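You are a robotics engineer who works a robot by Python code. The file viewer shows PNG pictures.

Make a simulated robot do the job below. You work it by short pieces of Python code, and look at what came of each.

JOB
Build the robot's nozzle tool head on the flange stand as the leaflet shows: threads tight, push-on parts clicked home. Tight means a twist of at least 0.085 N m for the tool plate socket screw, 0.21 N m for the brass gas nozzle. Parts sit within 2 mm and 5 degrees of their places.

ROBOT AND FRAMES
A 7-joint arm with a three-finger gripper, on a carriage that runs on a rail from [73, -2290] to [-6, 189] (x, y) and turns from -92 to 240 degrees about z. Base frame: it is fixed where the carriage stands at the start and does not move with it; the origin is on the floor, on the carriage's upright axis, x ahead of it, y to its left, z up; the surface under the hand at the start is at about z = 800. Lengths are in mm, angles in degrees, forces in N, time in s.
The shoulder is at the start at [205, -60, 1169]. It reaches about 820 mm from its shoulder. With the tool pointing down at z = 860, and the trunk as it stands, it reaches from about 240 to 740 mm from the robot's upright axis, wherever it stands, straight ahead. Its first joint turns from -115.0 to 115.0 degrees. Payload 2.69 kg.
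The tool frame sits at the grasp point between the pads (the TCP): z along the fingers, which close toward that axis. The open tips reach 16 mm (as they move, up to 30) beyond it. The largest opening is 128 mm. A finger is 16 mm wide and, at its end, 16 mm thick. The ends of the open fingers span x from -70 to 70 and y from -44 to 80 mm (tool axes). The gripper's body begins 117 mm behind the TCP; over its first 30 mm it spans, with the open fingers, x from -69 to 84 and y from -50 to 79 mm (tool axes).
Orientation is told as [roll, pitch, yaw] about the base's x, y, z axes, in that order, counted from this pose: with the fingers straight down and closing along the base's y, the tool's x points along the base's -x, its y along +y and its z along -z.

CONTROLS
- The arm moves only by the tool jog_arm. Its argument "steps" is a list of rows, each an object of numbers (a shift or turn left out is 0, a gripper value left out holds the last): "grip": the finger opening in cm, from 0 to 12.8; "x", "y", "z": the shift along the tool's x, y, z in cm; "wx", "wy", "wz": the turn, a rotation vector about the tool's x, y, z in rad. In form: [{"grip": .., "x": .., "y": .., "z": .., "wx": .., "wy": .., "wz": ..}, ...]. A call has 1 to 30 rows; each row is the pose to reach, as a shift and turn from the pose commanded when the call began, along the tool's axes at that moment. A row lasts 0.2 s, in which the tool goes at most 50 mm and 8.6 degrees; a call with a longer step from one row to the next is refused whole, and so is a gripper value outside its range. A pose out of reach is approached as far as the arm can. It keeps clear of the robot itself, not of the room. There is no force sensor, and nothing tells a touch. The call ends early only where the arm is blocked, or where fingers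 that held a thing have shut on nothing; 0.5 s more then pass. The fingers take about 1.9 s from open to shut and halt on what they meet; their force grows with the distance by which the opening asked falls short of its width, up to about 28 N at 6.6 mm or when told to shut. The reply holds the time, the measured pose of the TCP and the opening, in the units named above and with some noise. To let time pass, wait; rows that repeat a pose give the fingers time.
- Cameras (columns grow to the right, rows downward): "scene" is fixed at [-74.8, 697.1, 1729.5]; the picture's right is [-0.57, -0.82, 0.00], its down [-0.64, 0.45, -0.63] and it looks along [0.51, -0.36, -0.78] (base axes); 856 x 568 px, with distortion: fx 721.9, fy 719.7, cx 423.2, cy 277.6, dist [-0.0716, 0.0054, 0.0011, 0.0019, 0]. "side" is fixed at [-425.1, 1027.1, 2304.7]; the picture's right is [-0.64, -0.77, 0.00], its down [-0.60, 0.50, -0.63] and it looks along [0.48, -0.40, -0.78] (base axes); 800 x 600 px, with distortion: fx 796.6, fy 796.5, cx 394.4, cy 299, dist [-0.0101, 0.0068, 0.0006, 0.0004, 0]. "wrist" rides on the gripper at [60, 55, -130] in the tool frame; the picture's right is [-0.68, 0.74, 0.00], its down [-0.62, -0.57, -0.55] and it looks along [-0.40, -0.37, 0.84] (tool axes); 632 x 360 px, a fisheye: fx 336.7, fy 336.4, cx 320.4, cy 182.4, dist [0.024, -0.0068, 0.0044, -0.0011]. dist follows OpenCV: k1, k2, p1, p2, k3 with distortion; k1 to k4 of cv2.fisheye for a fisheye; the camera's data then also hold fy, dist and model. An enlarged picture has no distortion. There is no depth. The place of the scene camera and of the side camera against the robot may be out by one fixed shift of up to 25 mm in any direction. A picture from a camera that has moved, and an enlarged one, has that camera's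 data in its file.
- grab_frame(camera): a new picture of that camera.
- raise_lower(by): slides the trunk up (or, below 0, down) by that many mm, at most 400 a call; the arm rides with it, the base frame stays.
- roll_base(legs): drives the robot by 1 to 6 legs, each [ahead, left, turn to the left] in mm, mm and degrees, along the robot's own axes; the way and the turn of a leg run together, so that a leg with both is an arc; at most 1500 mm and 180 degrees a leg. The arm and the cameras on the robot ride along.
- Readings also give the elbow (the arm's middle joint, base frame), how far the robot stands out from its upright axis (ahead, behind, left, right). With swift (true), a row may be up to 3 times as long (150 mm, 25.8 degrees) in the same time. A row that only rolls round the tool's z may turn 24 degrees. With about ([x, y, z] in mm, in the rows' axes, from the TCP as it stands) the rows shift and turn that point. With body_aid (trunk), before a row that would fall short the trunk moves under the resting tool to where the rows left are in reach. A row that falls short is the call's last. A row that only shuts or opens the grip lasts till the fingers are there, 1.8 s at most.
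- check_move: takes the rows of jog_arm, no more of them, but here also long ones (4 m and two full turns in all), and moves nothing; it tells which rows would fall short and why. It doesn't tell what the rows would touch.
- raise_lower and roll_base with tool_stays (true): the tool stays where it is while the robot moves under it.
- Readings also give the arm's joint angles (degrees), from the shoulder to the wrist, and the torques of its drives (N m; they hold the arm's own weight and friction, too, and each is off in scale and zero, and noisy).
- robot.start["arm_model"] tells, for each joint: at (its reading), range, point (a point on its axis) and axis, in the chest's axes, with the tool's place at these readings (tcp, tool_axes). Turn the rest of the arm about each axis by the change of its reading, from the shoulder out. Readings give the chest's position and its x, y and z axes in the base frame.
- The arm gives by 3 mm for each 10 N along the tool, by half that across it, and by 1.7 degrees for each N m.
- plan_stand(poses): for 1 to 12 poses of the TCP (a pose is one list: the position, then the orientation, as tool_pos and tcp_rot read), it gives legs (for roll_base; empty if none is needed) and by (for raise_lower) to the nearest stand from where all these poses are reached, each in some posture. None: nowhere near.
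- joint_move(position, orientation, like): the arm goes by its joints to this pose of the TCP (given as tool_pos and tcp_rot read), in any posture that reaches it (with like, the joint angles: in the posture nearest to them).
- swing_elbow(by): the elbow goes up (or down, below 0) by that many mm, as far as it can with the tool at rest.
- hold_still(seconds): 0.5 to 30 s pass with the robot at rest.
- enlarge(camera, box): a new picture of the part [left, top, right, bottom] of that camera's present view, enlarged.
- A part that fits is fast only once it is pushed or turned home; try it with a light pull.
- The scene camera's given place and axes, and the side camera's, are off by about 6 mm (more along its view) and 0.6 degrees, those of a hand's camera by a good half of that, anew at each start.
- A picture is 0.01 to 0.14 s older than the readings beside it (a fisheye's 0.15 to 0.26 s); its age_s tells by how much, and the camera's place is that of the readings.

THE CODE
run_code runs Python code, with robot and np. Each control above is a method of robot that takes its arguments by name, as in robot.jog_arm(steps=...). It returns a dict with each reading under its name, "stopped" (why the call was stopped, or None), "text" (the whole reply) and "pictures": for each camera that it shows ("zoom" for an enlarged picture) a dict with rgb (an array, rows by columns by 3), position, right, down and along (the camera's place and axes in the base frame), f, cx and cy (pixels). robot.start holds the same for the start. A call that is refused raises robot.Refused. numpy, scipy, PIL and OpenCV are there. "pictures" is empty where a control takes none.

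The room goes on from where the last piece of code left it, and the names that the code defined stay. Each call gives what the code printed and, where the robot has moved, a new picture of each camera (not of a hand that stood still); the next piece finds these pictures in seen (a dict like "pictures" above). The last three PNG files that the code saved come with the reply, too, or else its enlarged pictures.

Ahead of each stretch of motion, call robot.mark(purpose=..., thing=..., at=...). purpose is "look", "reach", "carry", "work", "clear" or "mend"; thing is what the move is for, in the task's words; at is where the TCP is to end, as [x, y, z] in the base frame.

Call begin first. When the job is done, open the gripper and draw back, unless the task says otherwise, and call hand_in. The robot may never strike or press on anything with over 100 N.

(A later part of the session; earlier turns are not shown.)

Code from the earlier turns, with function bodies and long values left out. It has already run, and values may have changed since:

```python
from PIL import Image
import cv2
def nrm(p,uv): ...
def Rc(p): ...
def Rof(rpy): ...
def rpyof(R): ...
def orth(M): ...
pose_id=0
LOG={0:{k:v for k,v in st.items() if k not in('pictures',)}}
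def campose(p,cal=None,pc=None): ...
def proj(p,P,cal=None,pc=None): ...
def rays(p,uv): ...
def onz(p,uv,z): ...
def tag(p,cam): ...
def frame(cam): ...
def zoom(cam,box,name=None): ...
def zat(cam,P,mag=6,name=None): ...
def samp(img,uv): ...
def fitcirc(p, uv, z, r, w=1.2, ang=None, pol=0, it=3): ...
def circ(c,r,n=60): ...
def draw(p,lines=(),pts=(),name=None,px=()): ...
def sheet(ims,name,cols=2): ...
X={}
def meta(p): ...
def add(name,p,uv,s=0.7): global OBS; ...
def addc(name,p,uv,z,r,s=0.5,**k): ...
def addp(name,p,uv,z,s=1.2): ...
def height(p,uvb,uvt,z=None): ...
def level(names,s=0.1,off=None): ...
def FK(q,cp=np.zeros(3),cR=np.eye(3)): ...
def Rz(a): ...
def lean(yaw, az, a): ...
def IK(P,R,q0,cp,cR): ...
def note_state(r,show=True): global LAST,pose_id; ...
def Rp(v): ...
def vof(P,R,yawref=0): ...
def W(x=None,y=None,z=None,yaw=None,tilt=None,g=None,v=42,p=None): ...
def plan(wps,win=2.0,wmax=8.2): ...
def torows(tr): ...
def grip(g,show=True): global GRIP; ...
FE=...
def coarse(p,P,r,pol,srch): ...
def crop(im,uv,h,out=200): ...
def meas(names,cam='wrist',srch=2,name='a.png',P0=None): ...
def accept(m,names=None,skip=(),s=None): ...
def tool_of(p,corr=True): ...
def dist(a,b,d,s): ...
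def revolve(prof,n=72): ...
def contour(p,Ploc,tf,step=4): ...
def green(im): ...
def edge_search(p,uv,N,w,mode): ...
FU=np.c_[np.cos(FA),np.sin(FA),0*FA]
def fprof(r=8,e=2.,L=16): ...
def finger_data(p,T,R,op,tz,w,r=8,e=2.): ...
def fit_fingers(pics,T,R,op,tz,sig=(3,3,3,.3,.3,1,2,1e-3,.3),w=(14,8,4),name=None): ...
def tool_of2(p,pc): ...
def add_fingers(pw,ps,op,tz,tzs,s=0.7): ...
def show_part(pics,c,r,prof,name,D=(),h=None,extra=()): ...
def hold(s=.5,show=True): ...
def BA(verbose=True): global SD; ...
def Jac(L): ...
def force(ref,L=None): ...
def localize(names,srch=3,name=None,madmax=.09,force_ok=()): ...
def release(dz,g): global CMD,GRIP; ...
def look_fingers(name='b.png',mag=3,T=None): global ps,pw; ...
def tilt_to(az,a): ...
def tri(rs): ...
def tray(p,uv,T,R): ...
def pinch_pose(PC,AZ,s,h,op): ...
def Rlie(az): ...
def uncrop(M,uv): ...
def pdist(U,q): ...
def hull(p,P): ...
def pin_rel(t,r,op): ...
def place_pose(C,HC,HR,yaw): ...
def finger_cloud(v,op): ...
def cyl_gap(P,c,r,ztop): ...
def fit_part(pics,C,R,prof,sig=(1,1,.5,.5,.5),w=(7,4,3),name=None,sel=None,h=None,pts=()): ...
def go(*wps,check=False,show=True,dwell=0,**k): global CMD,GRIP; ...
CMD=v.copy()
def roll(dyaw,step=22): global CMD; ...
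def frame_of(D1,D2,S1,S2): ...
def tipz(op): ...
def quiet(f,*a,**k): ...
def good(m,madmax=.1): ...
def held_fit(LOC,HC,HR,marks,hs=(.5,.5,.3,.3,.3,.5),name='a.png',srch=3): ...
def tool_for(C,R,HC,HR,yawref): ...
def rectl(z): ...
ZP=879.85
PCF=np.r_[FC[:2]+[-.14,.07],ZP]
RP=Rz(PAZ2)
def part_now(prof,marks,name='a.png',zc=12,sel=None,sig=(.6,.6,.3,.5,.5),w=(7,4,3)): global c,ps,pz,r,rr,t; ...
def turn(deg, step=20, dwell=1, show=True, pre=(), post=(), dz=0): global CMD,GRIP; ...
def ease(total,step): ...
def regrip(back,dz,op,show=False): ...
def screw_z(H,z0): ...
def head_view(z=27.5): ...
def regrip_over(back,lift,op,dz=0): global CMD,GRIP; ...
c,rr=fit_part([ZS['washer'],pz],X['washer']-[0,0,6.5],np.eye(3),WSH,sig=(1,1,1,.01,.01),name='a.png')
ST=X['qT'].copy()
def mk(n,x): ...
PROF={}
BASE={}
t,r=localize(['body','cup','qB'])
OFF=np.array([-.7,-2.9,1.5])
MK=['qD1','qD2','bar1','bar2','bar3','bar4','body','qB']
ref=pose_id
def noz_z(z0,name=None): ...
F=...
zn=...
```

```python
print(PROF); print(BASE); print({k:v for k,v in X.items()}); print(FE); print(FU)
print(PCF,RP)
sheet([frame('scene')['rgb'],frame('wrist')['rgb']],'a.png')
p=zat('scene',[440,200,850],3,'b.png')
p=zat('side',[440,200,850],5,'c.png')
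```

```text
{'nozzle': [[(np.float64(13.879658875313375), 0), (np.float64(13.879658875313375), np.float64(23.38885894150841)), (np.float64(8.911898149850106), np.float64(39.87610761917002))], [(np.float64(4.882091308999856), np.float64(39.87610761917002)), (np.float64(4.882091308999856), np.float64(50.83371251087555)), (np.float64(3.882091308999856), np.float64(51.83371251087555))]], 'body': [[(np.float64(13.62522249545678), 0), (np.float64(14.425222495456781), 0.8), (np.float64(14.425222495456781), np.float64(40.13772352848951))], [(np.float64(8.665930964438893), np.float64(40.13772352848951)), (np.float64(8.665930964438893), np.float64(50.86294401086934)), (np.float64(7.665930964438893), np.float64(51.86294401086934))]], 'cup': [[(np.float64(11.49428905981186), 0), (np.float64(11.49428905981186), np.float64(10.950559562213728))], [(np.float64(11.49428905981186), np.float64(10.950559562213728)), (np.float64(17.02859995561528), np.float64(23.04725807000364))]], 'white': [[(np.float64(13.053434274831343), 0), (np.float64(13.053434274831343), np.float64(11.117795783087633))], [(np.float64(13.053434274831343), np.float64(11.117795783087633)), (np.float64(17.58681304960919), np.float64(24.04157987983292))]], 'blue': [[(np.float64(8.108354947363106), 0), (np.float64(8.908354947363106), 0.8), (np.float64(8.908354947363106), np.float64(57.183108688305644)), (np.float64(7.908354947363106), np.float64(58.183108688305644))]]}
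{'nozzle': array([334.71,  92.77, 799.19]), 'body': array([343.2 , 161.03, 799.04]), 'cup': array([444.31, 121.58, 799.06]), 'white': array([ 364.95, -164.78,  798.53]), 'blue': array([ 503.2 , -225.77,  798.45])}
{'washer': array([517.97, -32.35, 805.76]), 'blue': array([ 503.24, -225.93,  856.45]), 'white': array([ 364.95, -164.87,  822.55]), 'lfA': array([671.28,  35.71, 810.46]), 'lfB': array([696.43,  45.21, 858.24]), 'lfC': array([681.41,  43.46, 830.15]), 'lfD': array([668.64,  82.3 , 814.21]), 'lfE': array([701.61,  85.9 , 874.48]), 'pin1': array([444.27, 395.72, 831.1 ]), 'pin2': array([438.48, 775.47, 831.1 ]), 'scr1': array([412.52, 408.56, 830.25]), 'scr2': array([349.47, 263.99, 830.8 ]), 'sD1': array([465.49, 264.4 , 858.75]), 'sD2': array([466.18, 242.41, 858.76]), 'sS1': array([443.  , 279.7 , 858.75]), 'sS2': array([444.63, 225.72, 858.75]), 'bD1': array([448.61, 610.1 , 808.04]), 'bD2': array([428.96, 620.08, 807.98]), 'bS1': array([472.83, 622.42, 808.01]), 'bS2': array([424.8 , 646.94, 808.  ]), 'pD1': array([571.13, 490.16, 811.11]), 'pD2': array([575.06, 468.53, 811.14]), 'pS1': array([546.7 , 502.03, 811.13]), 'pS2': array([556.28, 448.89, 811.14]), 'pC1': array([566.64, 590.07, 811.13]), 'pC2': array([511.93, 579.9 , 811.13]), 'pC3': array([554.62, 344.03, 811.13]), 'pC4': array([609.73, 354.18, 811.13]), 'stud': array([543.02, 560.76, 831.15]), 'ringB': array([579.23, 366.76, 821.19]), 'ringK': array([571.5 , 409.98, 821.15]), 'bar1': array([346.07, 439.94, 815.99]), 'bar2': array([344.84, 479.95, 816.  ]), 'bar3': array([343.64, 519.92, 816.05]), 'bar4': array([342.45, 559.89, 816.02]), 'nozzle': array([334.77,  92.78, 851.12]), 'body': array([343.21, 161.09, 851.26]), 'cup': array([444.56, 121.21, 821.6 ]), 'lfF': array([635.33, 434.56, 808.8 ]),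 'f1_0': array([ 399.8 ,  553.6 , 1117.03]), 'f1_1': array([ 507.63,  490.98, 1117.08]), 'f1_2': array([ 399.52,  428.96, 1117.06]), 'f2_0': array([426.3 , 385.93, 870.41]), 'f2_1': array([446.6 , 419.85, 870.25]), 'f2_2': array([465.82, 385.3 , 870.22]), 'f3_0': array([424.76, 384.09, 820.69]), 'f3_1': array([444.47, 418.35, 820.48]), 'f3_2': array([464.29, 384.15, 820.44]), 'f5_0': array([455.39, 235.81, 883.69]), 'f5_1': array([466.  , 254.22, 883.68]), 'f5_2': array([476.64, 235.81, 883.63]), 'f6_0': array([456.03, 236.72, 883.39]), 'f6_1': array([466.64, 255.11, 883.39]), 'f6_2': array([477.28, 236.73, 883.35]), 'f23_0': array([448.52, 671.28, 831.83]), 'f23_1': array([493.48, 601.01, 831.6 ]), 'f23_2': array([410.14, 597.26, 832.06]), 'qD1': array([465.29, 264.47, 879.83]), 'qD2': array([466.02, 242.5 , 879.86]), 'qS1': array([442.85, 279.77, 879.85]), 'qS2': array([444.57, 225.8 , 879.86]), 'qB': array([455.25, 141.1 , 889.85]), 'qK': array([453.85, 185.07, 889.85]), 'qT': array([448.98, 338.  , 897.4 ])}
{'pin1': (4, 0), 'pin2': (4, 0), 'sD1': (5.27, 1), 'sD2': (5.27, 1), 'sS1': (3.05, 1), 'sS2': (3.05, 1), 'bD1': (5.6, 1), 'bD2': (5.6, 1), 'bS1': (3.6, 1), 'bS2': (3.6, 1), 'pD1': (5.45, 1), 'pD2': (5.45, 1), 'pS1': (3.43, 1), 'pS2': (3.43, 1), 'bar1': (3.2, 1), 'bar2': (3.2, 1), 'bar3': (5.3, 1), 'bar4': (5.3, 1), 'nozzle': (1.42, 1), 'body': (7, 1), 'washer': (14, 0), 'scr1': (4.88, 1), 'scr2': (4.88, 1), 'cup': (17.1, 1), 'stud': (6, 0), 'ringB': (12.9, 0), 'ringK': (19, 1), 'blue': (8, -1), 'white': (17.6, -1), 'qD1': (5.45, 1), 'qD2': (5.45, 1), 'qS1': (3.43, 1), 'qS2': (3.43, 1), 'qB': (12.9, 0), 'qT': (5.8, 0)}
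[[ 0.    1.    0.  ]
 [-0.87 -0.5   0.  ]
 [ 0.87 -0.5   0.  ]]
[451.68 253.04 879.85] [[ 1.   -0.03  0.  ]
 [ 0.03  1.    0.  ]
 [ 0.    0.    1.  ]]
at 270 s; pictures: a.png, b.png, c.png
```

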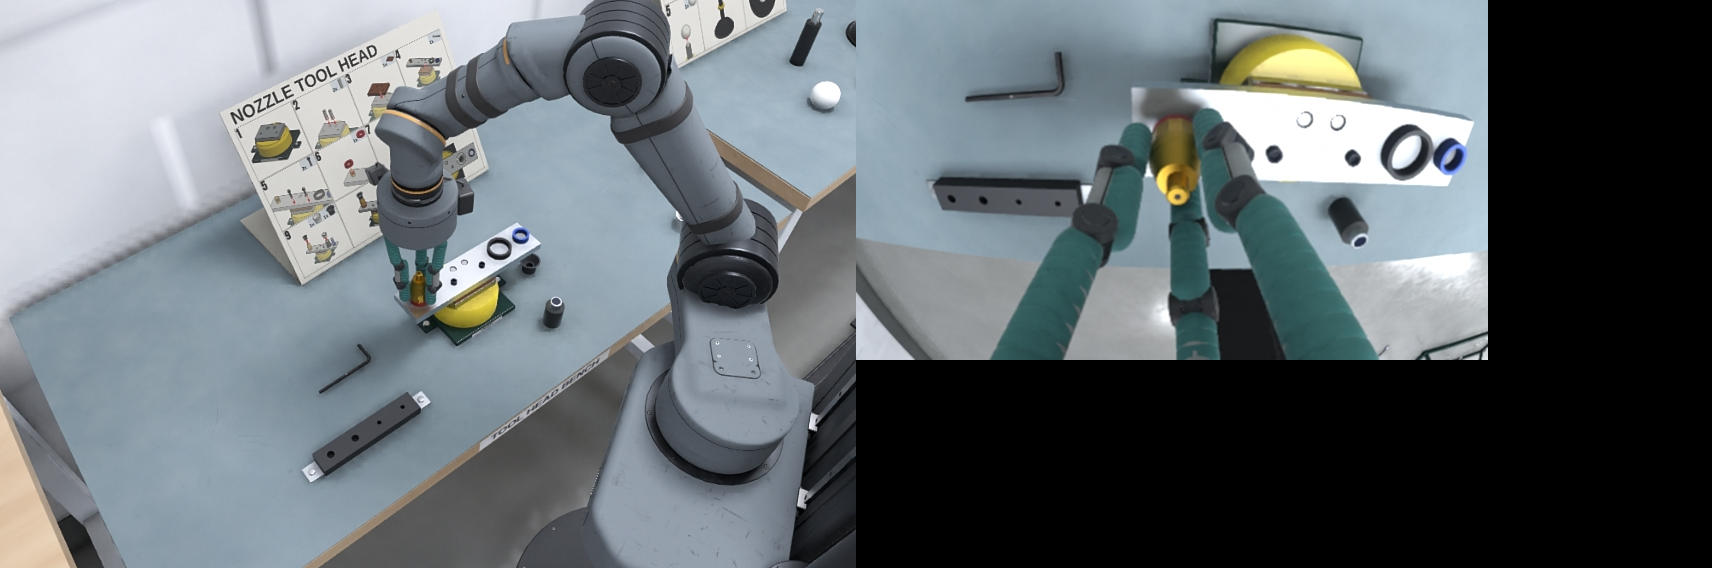

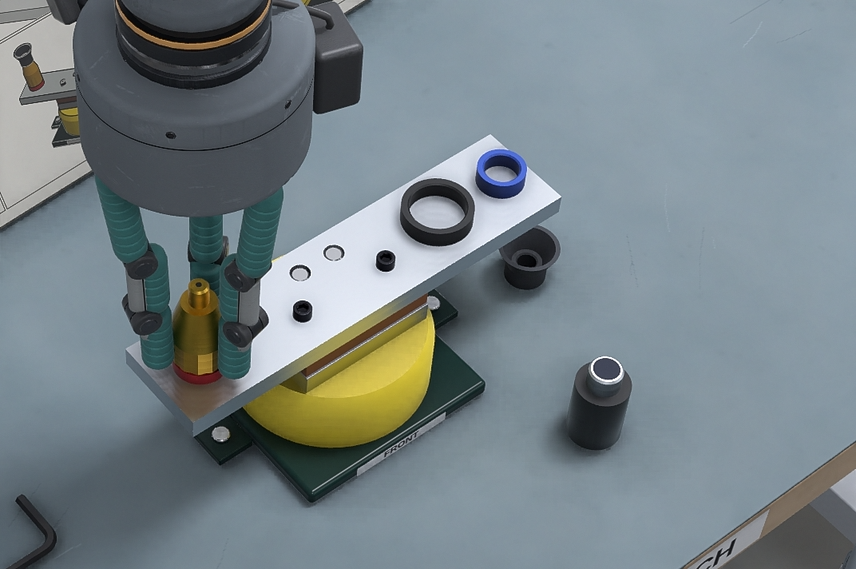

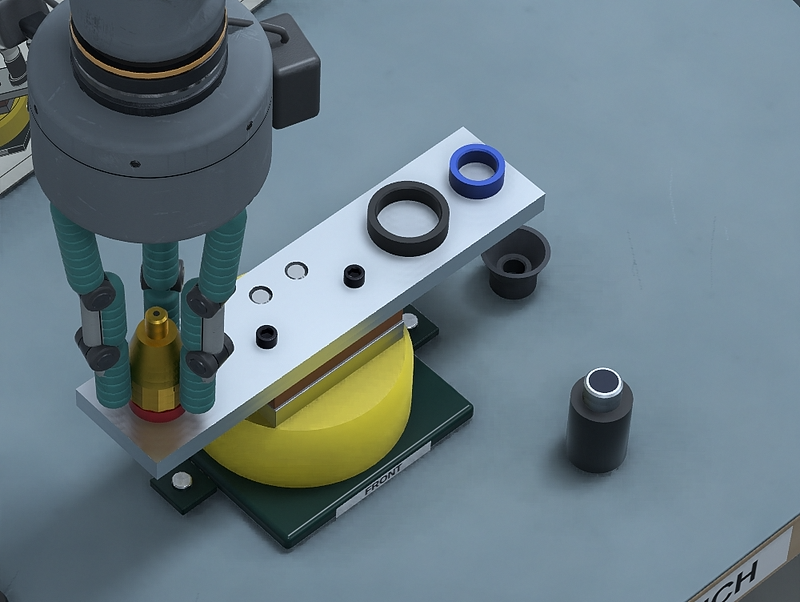

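```python
for k in sorted(LOG)[-75:]:
    L=LOG[k]; print(k,'%.0f'%L['time'],np.round(L['cmd'][:4],1),'op',L['opening'],'yaw',L['tcp_rot'][2],'j7',L['joint angles'][6],'tau7',L['joint torques'][6])
p=zoom('scene',[250,130,400,280],'a.png')
```

```text
32 71 [573.9 474.  828.  100. ] op 95.3 yaw 100.0 j7 -76.0 tau7 0.06
33 72 [573.9 474.  828.  100. ] op 79.6 yaw 100.1 j7 -76.1 tau7 -0.05
34 77 [464.7 248.8 912.9  91.7] op 79.6 yaw 91.6 j7 -75.0 tau7 0.06
35 79 [463.9 249.4 903.9  91.8] op 79.6 yaw 91.8 j7 -72.8 tau7 -0.01
36 80 [463.9 249.4 896.   91.8] op 79.6 yaw 91.7 j7 -72.5 tau7 -0.04
37 81 [463.9 247.9 894.8  92. ] op 79.6 yaw 92.2 j7 -74.1 tau7 -0.02
38 82 [463.9 248.8 894.8  91.8] op 79.6 yaw 92.3 j7 -74.0 tau7 -0.06
39 83 [463.9 248.8 895.2  91.8] op 93.8 yaw 91.8 j7 -72.8 tau7 0.08
40 87 [412.7 411.9 872.6 115. ] op 24.4 yaw 115.0 j7 -71.1 tau7 0.01
41 88 [410.9 411.5 853.  115. ] op 24.4 yaw 115.0 j7 -71.6 tau7 0.01
42 89 [412.  411.8 851.9 115. ] op 24.4 yaw 115.0 j7 -71.6 tau7 0.02
43 90 [412.  411.8 851.9 115. ] op 9.6 yaw 115.0 j7 -71.6 tau7 0.02
44 94 [442.9 282.8 936.6 115. ] op 9.6 yaw 115.0 j7 -92.6 tau7 -0.04
45 95 [440.8 282.6 935.  115. ] op 9.6 yaw 115.0 j7 -92.1 tau7 -0.02
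46 96 [441.8 282.9 929.  115. ] op 9.6 yaw 115.0 j7 -91.4 tau7 0.03
47 98 [443.1 283.3 909.6 115. ] op 9.6 yaw 115.0 j7 -91.1 tau7 -0.04
48 102 [ 443.1  283.3  909.6 -125. ] op 9.6 yaw -125.1 j7 148.9 tau7 0.02
49 106 [443.1 283.3 909.7 185. ] op 9.9 yaw -175.0 j7 -161.7 tau7 -0.02
50 110 [ 443.1  283.3  909.7 -125. ] op 9.7 yaw -124.8 j7 148.3 tau7 0.0
51 115 [443.1 283.3 909.  185. ] op 9.7 yaw -175.0 j7 -160.2 tau7 0.04
52 119 [ 443.1  283.3  909.  -125. ] op 9.2 yaw -125.1 j7 149.4 tau7 0.04
53 123 [443.1 283.3 909.  185. ] op 9.6 yaw -175.0 j7 -161.6 tau7 0.07
54 127 [ 443.1  283.3  909.  -125. ] op 9.6 yaw -125.0 j7 148.2 tau7 -0.05
55 133 [443.1 283.3 908.8 185. ] op 8.4 yaw -175.0 j7 -160.8 tau7 0.06
56 135 [443.1 283.3 908.8  -5. ] op 8.4 yaw -5.0 j7 29.5 tau7 0.03
57 136 [443.1 283.3 908.8 -45. ] op 8.4 yaw -45.4 j7 68.8 tau7 0.01
58 137 [443.1 283.3 908.8 -85. ] op 8.4 yaw -85.0 j7 108.8 tau7 0.02
59 139 [ 443.1  283.3  908.8 -125. ] op 9.3 yaw -124.8 j7 148.3 tau7 0.17
60 139 [ 443.1  283.3  908.8 -139. ] op 9.3 yaw -138.6 j7 163.2 tau7 0.14
61 140 [ 443.1  283.3  908.8 -139. ] op 9.3 yaw -139.0 j7 163.3 tau7 0.07
62 140 [ 443.1  283.3  908.8 -139. ] op 9.3 yaw -139.0 j7 163.3 tau7 0.04
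63 141 [ 443.1  283.3  908.8 -139. ] op 23.2 yaw -138.8 j7 163.1 tau7 -0.02
64 146 [349.5 267.2 964.   -5. ] op 23.2 yaw -4.9 j7 38.2 tau7 -0.04
65 148 [349.5 267.2 874.   -5. ] op 23.2 yaw -5.0 j7 38.0 tau7 0.05
66 149 [349.5 267.2 862.   -5. ] op 23.2 yaw -5.0 j7 39.1 tau7 0.0
67 150 [350.6 266.5 851.4  -5. ] op 23.2 yaw -5.0 j7 39.5 tau7 0.01
68 151 [350.6 266.5 851.4  -5. ] op 9.4 yaw -5.0 j7 39.5 tau7 0.03
69 156 [444.2 228.6 935.4 115. ] op 9.4 yaw 115.1 j7 -105.2 tau7 0.03
70 158 [444.  229.  927.9 115. ] op 9.4 yaw 115.1 j7 -104.5 tau7 0.02
71 160 [445.1 228.6 908.  115. ] op 9.4 yaw 114.9 j7 -103.4 tau7 -0.03
72 164 [ 445.1  228.6  908.  -141. ] op 9.2 yaw -140.9 j7 152.4 tau7 0.03
73 169 [445.1 228.6 909.2 169. ] op 8.9 yaw 169.4 j7 -158.4 tau7 -0.02
74 173 [ 445.1  228.6  909.2 -141. ] op 9.3 yaw -140.8 j7 151.9 tau7 -0.02
75 178 [445.1 228.6 908.6 169. ] op 9.3 yaw 169.0 j7 -158.0 tau7 0.01
76 182 [ 445.1  228.6  908.6 -141. ] op 9.3 yaw -140.8 j7 152.4 tau7 0.05
77 187 [445.1 228.6 908.1 169. ] op 10.0 yaw 169.1 j7 -158.0 tau7 0.01
78 190 [ 445.1  228.6  908.1 -141. ] op 10.0 yaw -141.0 j7 152.2 tau7 -0.02
79 195 [445.1 228.6 906.7 169. ] op 9.4 yaw 169.0 j7 -157.6 tau7 0.11
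80 199 [445.1 228.6 906.7 -61. ] op 9.4 yaw -60.8 j7 72.5 tau7 -0.03
81 200 [ 445.1  228.6  906.7 -101. ] op 9.5 yaw -100.9 j7 112.1 tau7 0.15
82 201 [ 445.1  228.6  906.7 -126. ] op 9.0 yaw -125.8 j7 137.2 tau7 0.1
83 202 [ 445.1  228.6  906.7 -141. ] op 9.9 yaw -140.8 j7 152.6 tau7 0.1
84 202 [ 445.1  228.6  906.7 -141. ] op 15.5 yaw -140.8 j7 153.0 tau7 0.01
85 207 [ 518.4  -29.4  840.2 -120. ] op 41.9 yaw -120.0 j7 91.6 tau7 0.04
86 208 [ 518.7  -29.   828.4 -120. ] op 41.9 yaw -120.0 j7 92.3 tau7 0.03
87 209 [ 518.7  -29.   828.4 -120. ] op 26.5 yaw -120.0 j7 92.3 tau7 -0.03
88 214 [ 449.4  341.   930.9 -112. ] op 26.5 yaw -111.9 j7 134.6 tau7 0.02
89 215 [ 449.6  341.1  921.9 -112. ] op 26.5 yaw -111.9 j7 135.5 tau7 0.02
90 217 [ 449.6  341.1  907.  -112. ] op 26.5 yaw -111.9 j7 135.9 tau7 0.03
91 218 [ 449.6  341.1  909.8 -112. ] op 41.9 yaw -111.9 j7 136.0 tau7 0.03
92 223 [335.4  95.5 850.1 -20. ] op 41.9 yaw -20.2 j7 21.6 tau7 -0.01
93 224 [335.4  95.8 834.5 -20. ] op 41.9 yaw -20.2 j7 23.0 tau7 0.05
94 225 [335.4  95.8 834.5 -20. ] op 27.4 yaw -20.2 j7 22.9 tau7 -0.01
95 231 [449.7 340.9 938.2 120. ] op 27.4 yaw 119.9 j7 -97.3 tau7 0.05
96 232 [449.5 340.6 929.7 120. ] op 27.4 yaw 119.9 j7 -96.6 tau7 0.04
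97 233 [449.5 340.6 927.2 120. ] op 27.4 yaw 119.9 j7 -96.5 tau7 -0.04
98 237 [ 449.5  340.6  927.2 -135. ] op 27.4 yaw -134.6 j7 157.5 tau7 0.08
99 241 [449.5 340.6 925.7 180. ] op 27.4 yaw -179.7 j7 -157.2 tau7 0.01
100 245 [ 449.5  340.6  925.7 -135. ] op 27.4 yaw -134.9 j7 158.0 tau7 0.06
101 249 [449.5 340.6 924.2 180. ] op 27.4 yaw 180.0 j7 -157.0 tau7 0.03
102 253 [ 449.5  340.6  924.2 -135. ] op 27.4 yaw -134.7 j7 158.1 tau7 0.03
103 258 [449.5 340.6 922.7 180. ] op 27.4 yaw -179.9 j7 -156.4 tau7 -0.01
104 262 [ 449.5  340.6  922.7 -135. ] op 27.4 yaw -135.1 j7 158.5 tau7 -0.03
105 266 [449.5 340.6 921.2 180. ] op 27.2 yaw -179.9 j7 -156.3 tau7 0.01
106 270 [ 449.5  340.6  921.2 -135. ] op 27.2 yaw -134.4 j7 158.1 tau7 0.34
at 270 s; pictures: a.png
```

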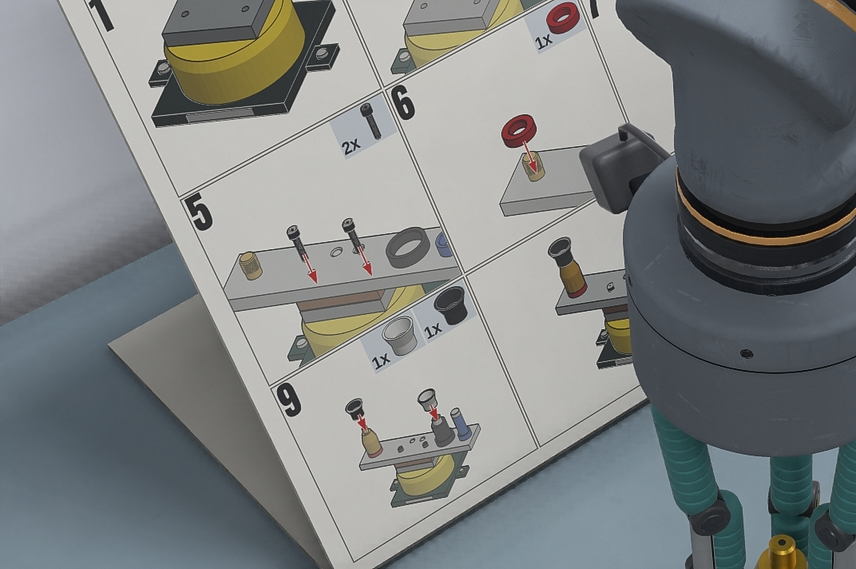

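```python
for i in range(5):
    r_=robot.grab_frame(camera='side'); print(r_.get('time'),r_.get('joint torques'))
T,R=tool_of(frame('wrist')); op=26.4
ims=[]
for cam in ['scene','side']:
    p=zat(cam,T+[0,0,25],6 if cam=='scene' else 8); im=p['rgb'].copy()
    for k in range(3):
        for s in range(0,101,10):
            L=circ(np.zeros(3),8,24)+FU[k]*(op/2+8)+[0,0,tipz(op)-s]
            for u in proj(p,L@R.T+T): cv2.circle(im,tuple(np.round(u).astype(int).tolist()),1,(255,0,255) if s%50 else (255,255,0),-1)
    ims.append(np.hstack([p['rgb'][:568,200:650],im[:568,200:650]]))
Image.fromarray(cv2.resize(ims[0],None,fx=1.8,fy=1.8,interpolation=cv2.INTER_CUBIC)).save('a.png')
p=zoom('wrist',[170,60,470,360]); im=p['rgb'].copy()
for k in range(3):
    for s in range(0,101,10):
        L=circ(np.zeros(3),8,36)+FU[k]*(op/2+8)+[0,0,tipz(op)-s]
        for u in proj(p,L@R.T+T): cv2.circle(im,tuple(np.round(u).astype(int).tolist()),1,(255,0,255) if s%50 else (255,255,0),-1)
sheet([p['rgb'],im],'b.png')
```

```text
None None
None None
None None
None None
None None
at 270 s; pictures: a.png, b.png
```

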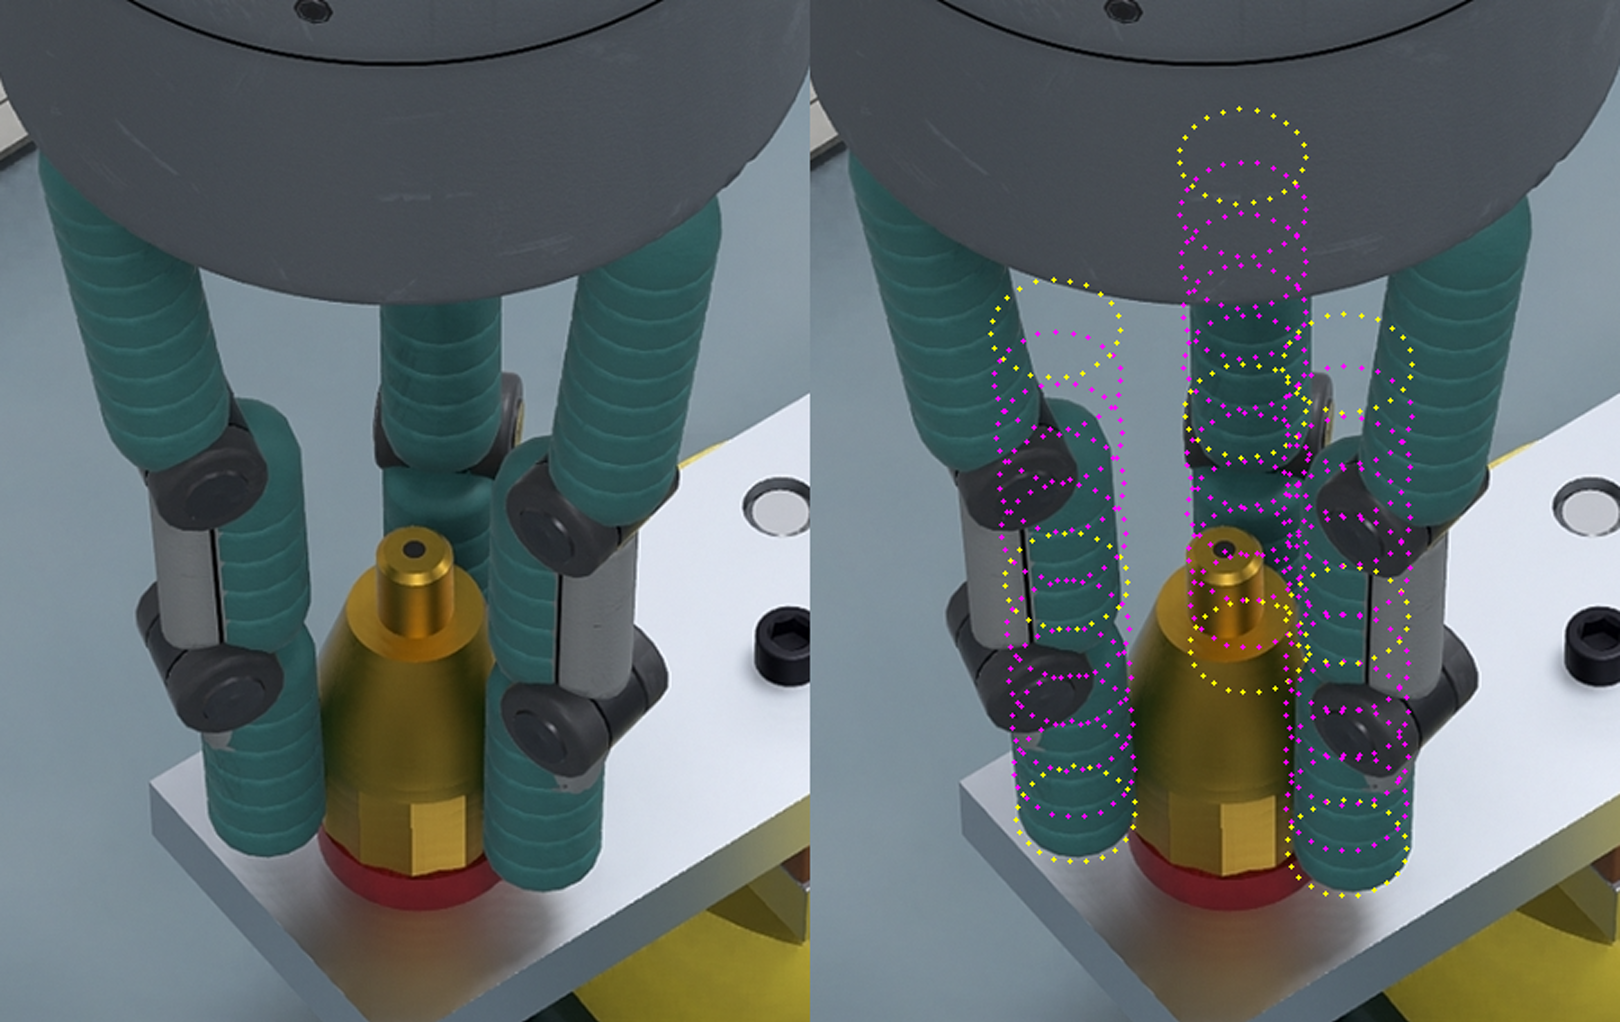

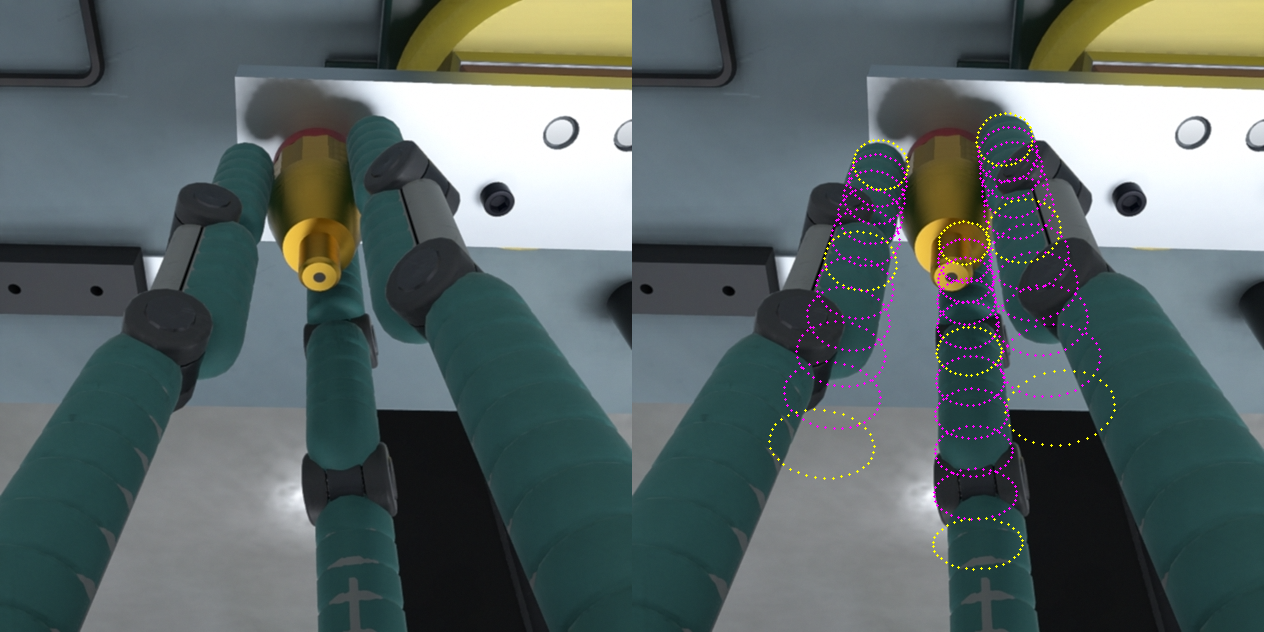

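```python
p=zat('scene',T+[0,0,25],6)
azs=[np.degrees(np.arctan2(*(R@FU[k])[[1,0]])) for k in range(3)]; print(azs)
for nm,uv in dict(L1=(228,697),L2=(215,490),R1=(547,735),R2=(548,530)).items():
    u=np.array(uv)/1.8+[200,0]; o,d=rays(p,u); d=d[0]; o=(o-T)@R; d=d@R
    k=int(np.argmin([abs((a-(75 if nm[0]=='L' else 195)+180)%360-180) for a in azs])); n=np.cross([0,0,1],FU[k]); sgn=np.sign(o@n)
    s=(sgn*10.5-o@n)/(d@n); Q=o+s*d; print(nm,k,'radial from pad axis %.1f'%(Q@FU[k]-op/2-8),'above tip %.1f'%(tipz(op)-Q[2]))
def cyl_pts(a,b,r,n=24,st=1.5):
    a=np.array(a,float); b=np.array(b,float); L=np.linalg.norm(b-a); z=(b-a)/L; x=np.cross(z,[.3,.5,.81]); x/=np.linalg.norm(x); y=np.cross(z,x); th=np.linspace(0,2*np.pi,n,endpoint=False); c=np.outer(np.cos(th),x)+np.outer(np.sin(th),y)
    return np.concatenate([a+z*s+c*r for s in np.linspace(0,L,int(L/st)+2)]+[e+c*r*f for e in (a,b) for f in (.33,.66)])
def hand_parts(op):
    out={}; z=np.array([0,0,1.]); tz=tipz(op)
    for k in range(3):
        u=FU[k]; n=np.cross(z,u); P=lambda dr,s:u*(op/2+8+dr)+z*(tz-s)
        out['pad%d'%k]=cyl_pts(P(0,0),P(0,74),8)
        out['kn%d'%k]=np.concatenate([cyl_pts(P(8.5,s)-n*11,P(8.5,s)+n*11,8.5) for s in (38,75)]+[cyl_pts(P(8.5,38),P(8.5,75),7.5)])
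        out['prox%d'%k]=cyl_pts(P(8.5,75),u*38-z*117,9)
    out['body']=cyl_pts(-z*113,-z*190,58,60,6)
    out['cam']=cyl_pts([60,55,-120],[60,55,-175],26,24,6); out['box']=cyl_pts([-58,35,-125],[-58,35,-175],24,24,6)
    return out
H=hand_parts(op); ims=[]
for p in (zat('scene',T+[0,0,70],3.5),zoom('wrist',[140,0,500,360])):
    im=p['rgb'].copy()
    for nme,L in H.items():
        if p is not None and nme in ('cam','box','body') and im.shape[1]<700: continue
        Lw=L@R.T+T; o_,R_=campose(p); Lw=Lw[((Lw-o_)@R_)[:,2]>15]
        hull=cv2.convexHull(proj(p,Lw).astype(np.float32)).astype(np.int32); cv2.polylines(im,[hull],True,(255,0,255),1)
    ims.append(im)
sheet(ims,'a.png')
```

```text
[np.float64(-44.43198536921477), np.float64(-164.43231534700882), np.float64(75.56790258266223)]
L1 2 radial from pad axis 7.8 above tip 41.6
L2 2 radial from pad axis 8.2 above tip 83.8
R1 1 radial from pad axis 10.2 above tip 43.4
R2 1 radial from pad axis 10.2 above tip 85.1
at 270 s; pictures: a.png
```

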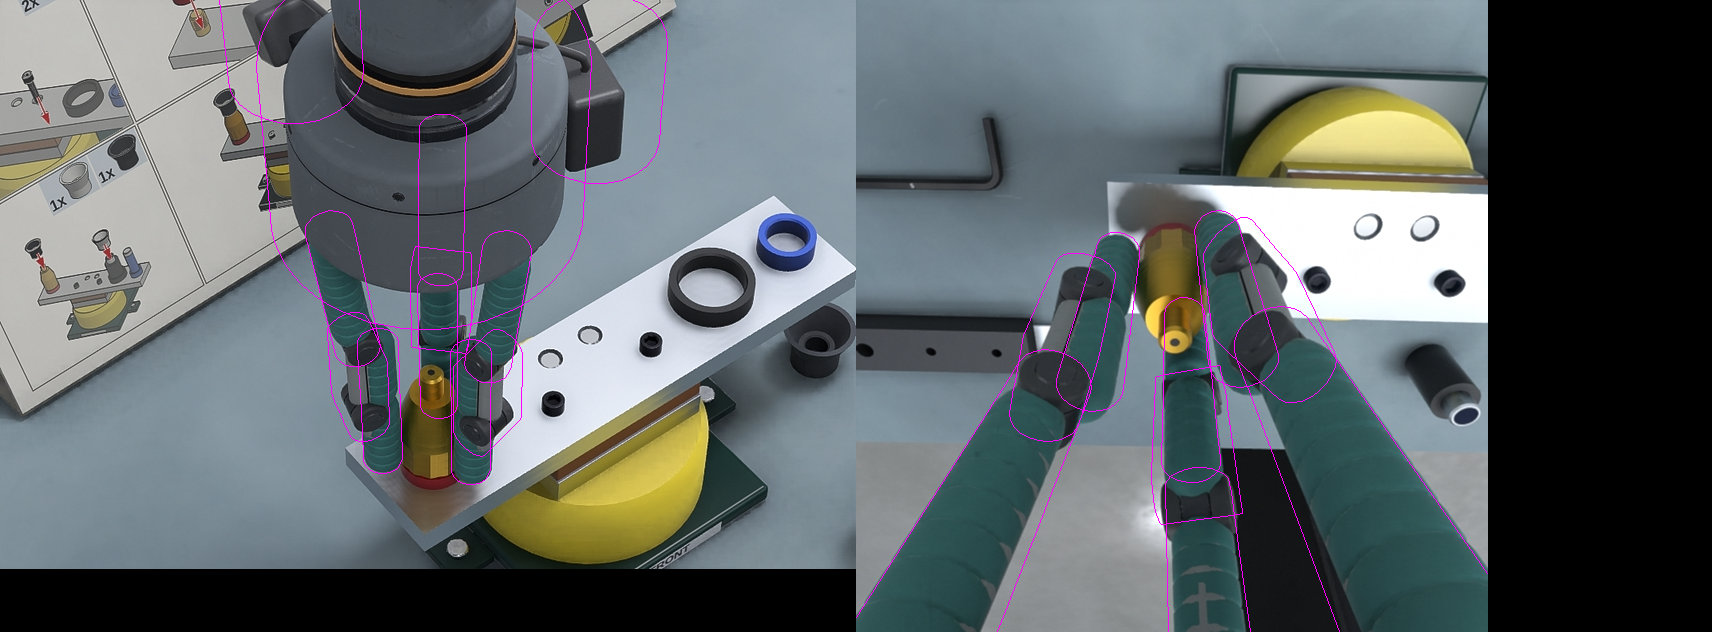

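```python
def hand_parts(op):
    out={}; z=np.array([0,0,1.]); tz=tipz(op)
    for k in range(3):
        u=FU[k]; n=np.cross(z,u); P=lambda dr,s:u*(op/2+8+dr)+z*(tz-s)
        out['pad%d'%k]=cyl_pts(P(0,0),P(0,80),8)
        out['kn%d'%k]=np.concatenate([cyl_pts(P(9,s)-n*11,P(9,s)+n*11,8.5) for s in (42,84)]+[cyl_pts(P(9,42),P(9,84),7.5)])
        out['prox%d'%k]=cyl_pts(P(9,84),u*41-z*125,9)
    out['body']=cyl_pts(-z*117,-z*190,55,60,6)
    out['cam']=cyl_pts([60,55,-120],[60,55,-175],26,24,6); out['box']=cyl_pts([-55,33,-125],[-55,33,-175],22,24,6)
    return out
print('OFF',OFF)
robot.mark(purpose='clear',thing='brass gas nozzle',at=[449.5,340.6,921.2])
grip(42)
B=BASE['body']; robot.mark(purpose='reach',thing='black sensor body',at=[B[0],B[1],846])
go(W(z=1000,v=36),W(x=385,y=235,z=985,v=36),W(p=B-OFF,z=925,v=32),W(z=890,v=22),dwell=2)
t,r=localize(['qD1','qD2','body','qB','bar1','bar2'],name='a.png'); ts,rs=look_fingers()
print(B)
```

```text
OFF [-0.7 -2.9  1.5]
#107 t=271.0 pos [448.1, 338.1, 923.3] rot [0.1, -0.1, -134.9] open 41.8 err [-1.44 -2.51  2.09] 
   q [73.1, -81.9, 29.5, 102.0, -15.3, 56.8, 158.5] tau [-0.84, 0.23, -11.88, -4.54, -0.13, 0.02, 0.06] stopped None
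#108 t=274.1 pos [343.7, 162.7, 893.2] rot [0.1, -0.1, -134.9] open 41.7 err [-0.2  -1.23  3.2 ] 
   q [97.5, -89.0, 16.5, 135.6, -8.6, 32.3, 148.3] tau [0.2, -0.35, -8.58, -2.92, -0.07, 0.0, -0.01] stopped None
localize ['body'] corr [-0.35  1.13  0.12  0.02  0.01 -0.  ] cost 2.2 
   tool [ 343.32  162.7   893.52 -134.94   -0.12   -0.07] minus cmd [-0.59 -1.23  3.52  0.06 -0.22  0.03]
fingers dx [-0.54  0.15 -0.37 -0.02 -0.02  0.01  0.22  0.   -0.36] mad px 0.25 100
scene says tool [ 342.77  162.85  893.15 -134.93   -0.13   -0.09] op 41.9  wrist says [343.32 162.7  893.52]
[343.2  161.03 799.04]
at 274 s; pictures: scene, wrist, side, a.png, b.png
```

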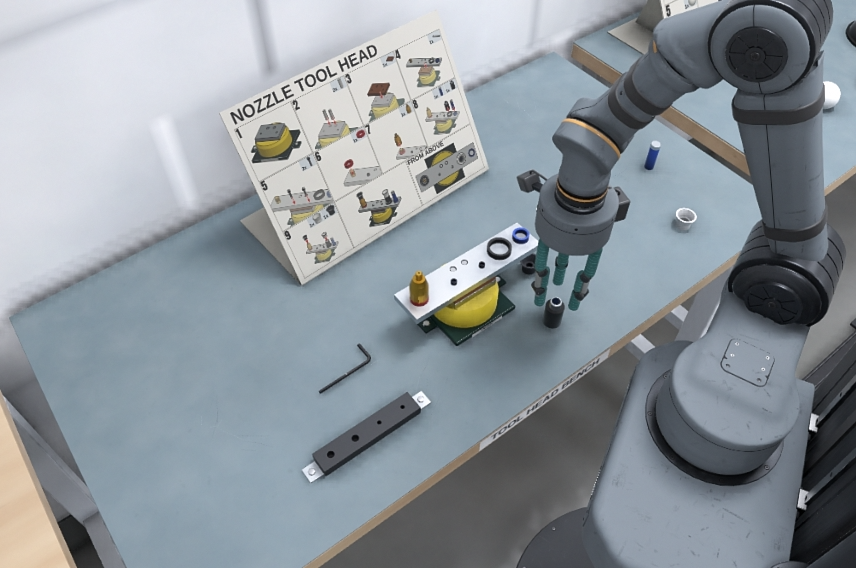

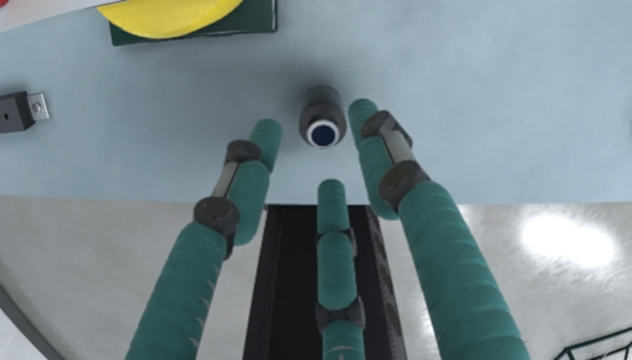

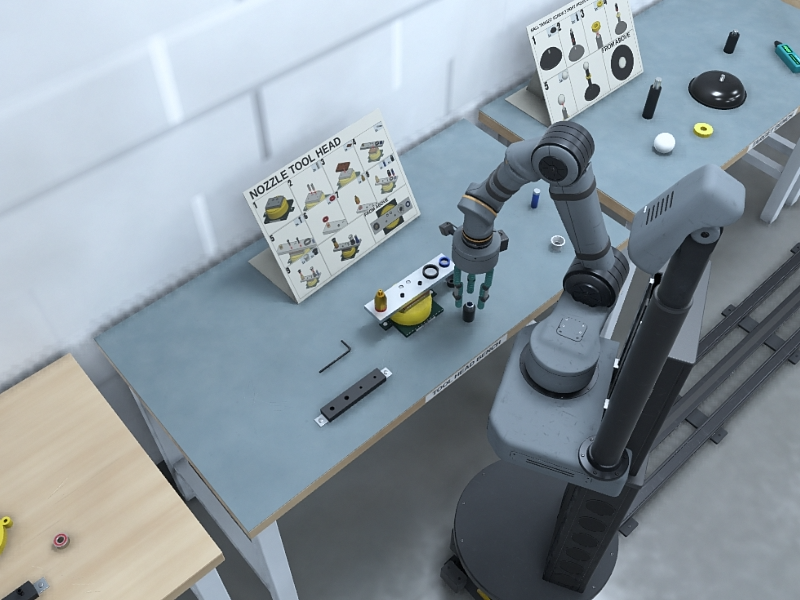

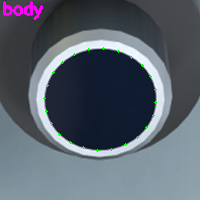

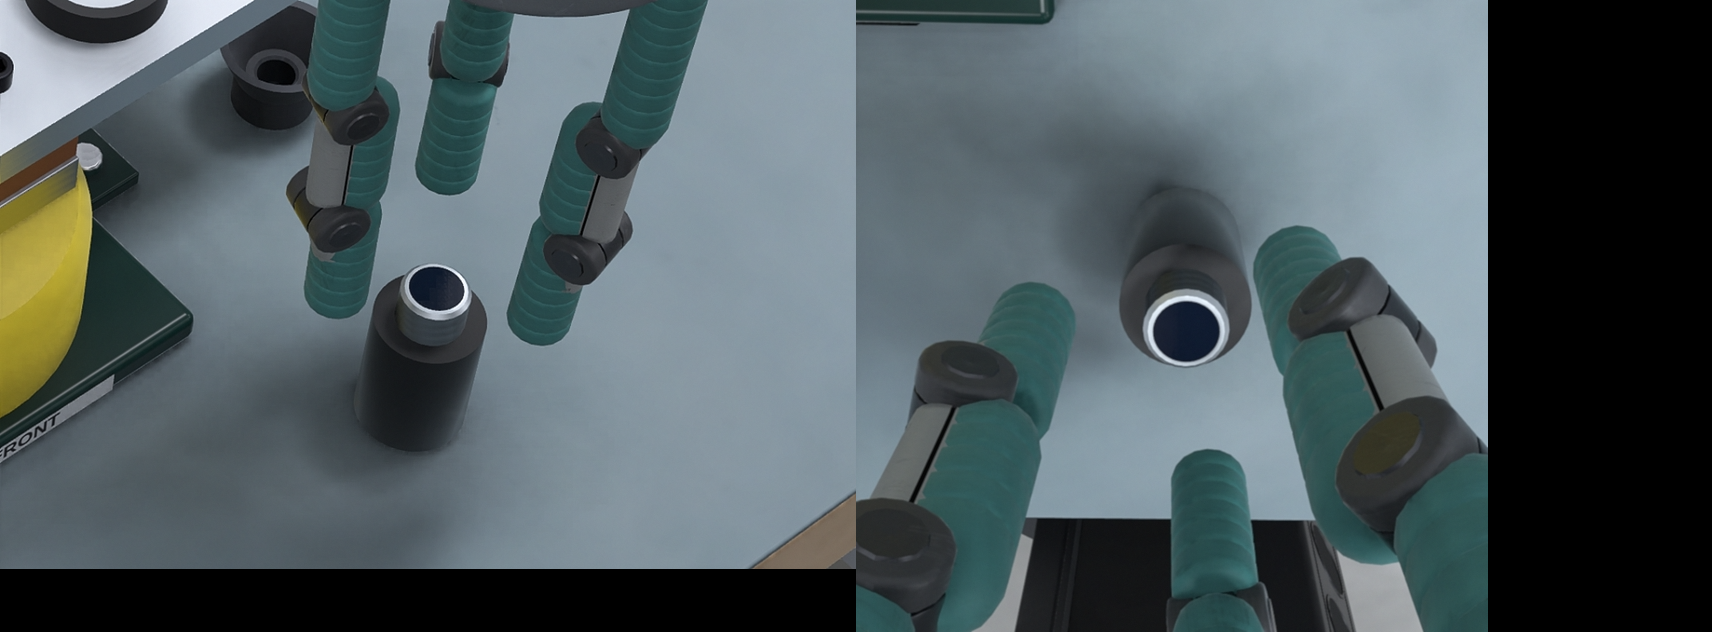

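```python
p=zoom('scene',[400,85,490,195],'a.png'); p=zoom('scene',[285,175,410,275],'b.png'); z=noz_z(887.5,'c.png')
```

```text
nozzle base 7.77 above plate; sideways [0.15 0.23] r 1.43
at 274 s; pictures: a.png, b.png, c.png
```

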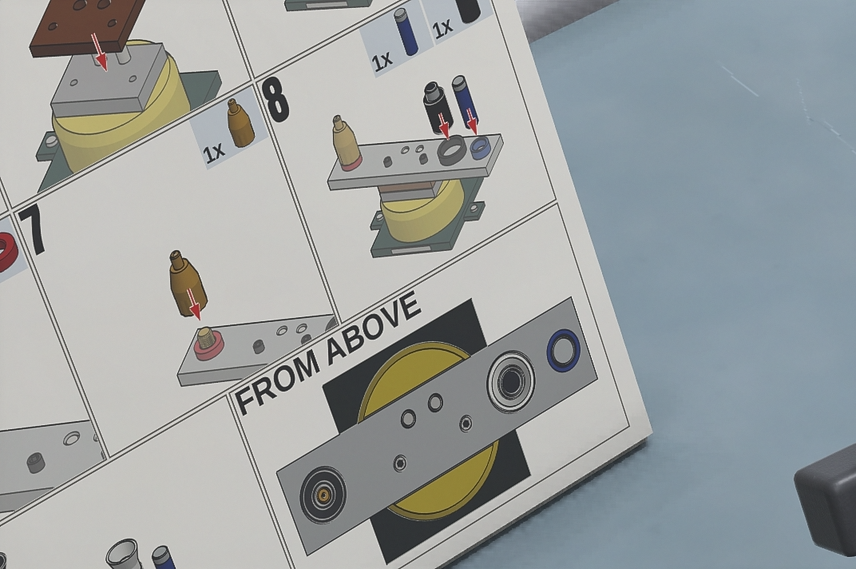

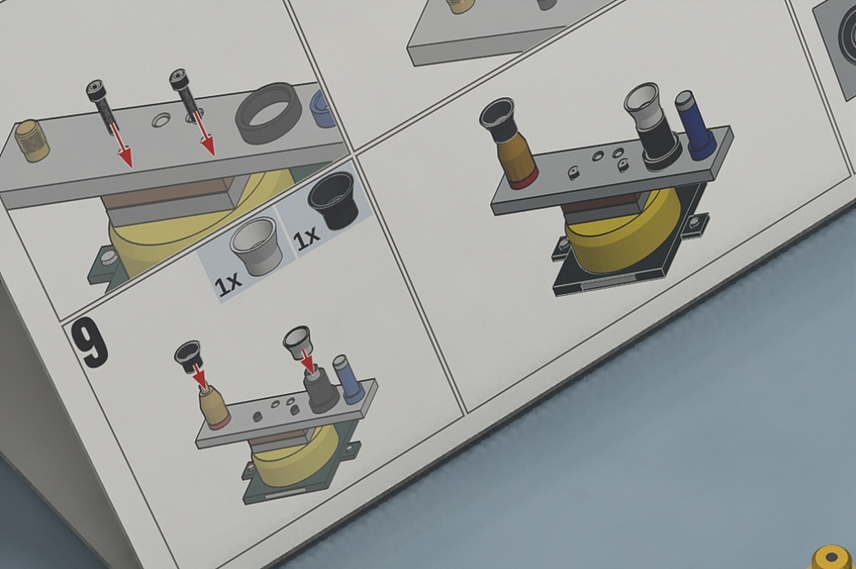

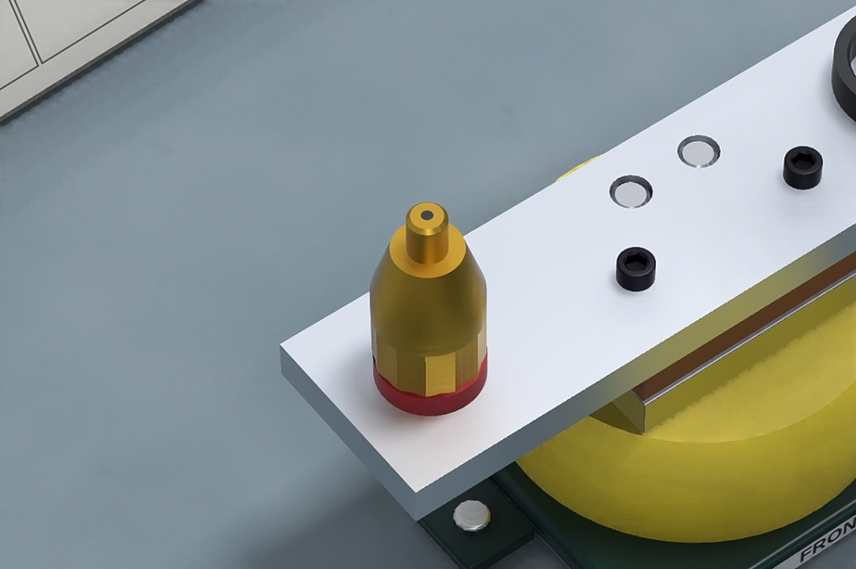

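```python
e=(t+ts)/2-CMD[:3]
go(W(p=B-e-[0,-.3,0],z=845.3-e[2],v=20),dwell=1)
grip(0)
t,r=localize(['body']); ts,rs=look_fingers(None)
HC=np.array([0,0,(t[2]+ts[2])/2-B[2]]); HR=r.T; print(HC)
part_now(PROF['body'],[],zc=25)
```

```text
#109 t=275.5 pos [343.0, 160.3, 844.2] rot [0.1, -0.2, -134.9] open 41.7 err [-1.06 -2.19  2.24] 
   q [99.1, -90.0, 26.6, 137.3, -5.3, 18.8, 151.6] tau [0.23, -0.25, -9.91, -1.99, -0.06, -0.1, 0.07] stopped None
#110 t=276.5 pos [343.2, 160.4, 844.7] rot [0.1, -0.1, -134.9] open 28.5 err [-0.86 -2.09  2.74] 
   q [99.0, -90.0, 26.5, 137.3, -5.4, 18.8, 151.6] tau [-0.28, -0.04, -9.53, -2.26, -0.06, -0.05, 0.03] stopped None
localize ['body'] corr [ 0.73  1.28 -0.54 -0.    0.   -0.  ] cost 3.9 
   tool [ 343.26  161.25  845.01 -134.92   -0.17    0.03] minus cmd [-0.8  -1.24  3.05  0.08 -0.27  0.13]
fingers dx [-0.52 -0.95  0.34 -0.    0.    0.03  0.18 -0.   -0.1 ] mad px 0.24 29
scene says tool [ 342.74  160.3   845.35 -134.9    -0.17    0.03] op 27.9  wrist says [343.26 161.25 845.01]
[ 0.    0.   46.13]
localize [] corr [0. 0. 0. 0. 0. 0.] cost 0.0 
   tool [ 342.53  159.98  845.55 -134.92   -0.17    0.03] minus cmd [-1.53 -2.51  3.58  0.08 -0.27  0.13]
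part at [342.4  159.77 799.19] tilt [-0.07 -0.44] mad 0.33 n 453
   in hand [-0.13 -0.02 46.36]
at 277 s; pictures: scene, wrist, side, a.png
```

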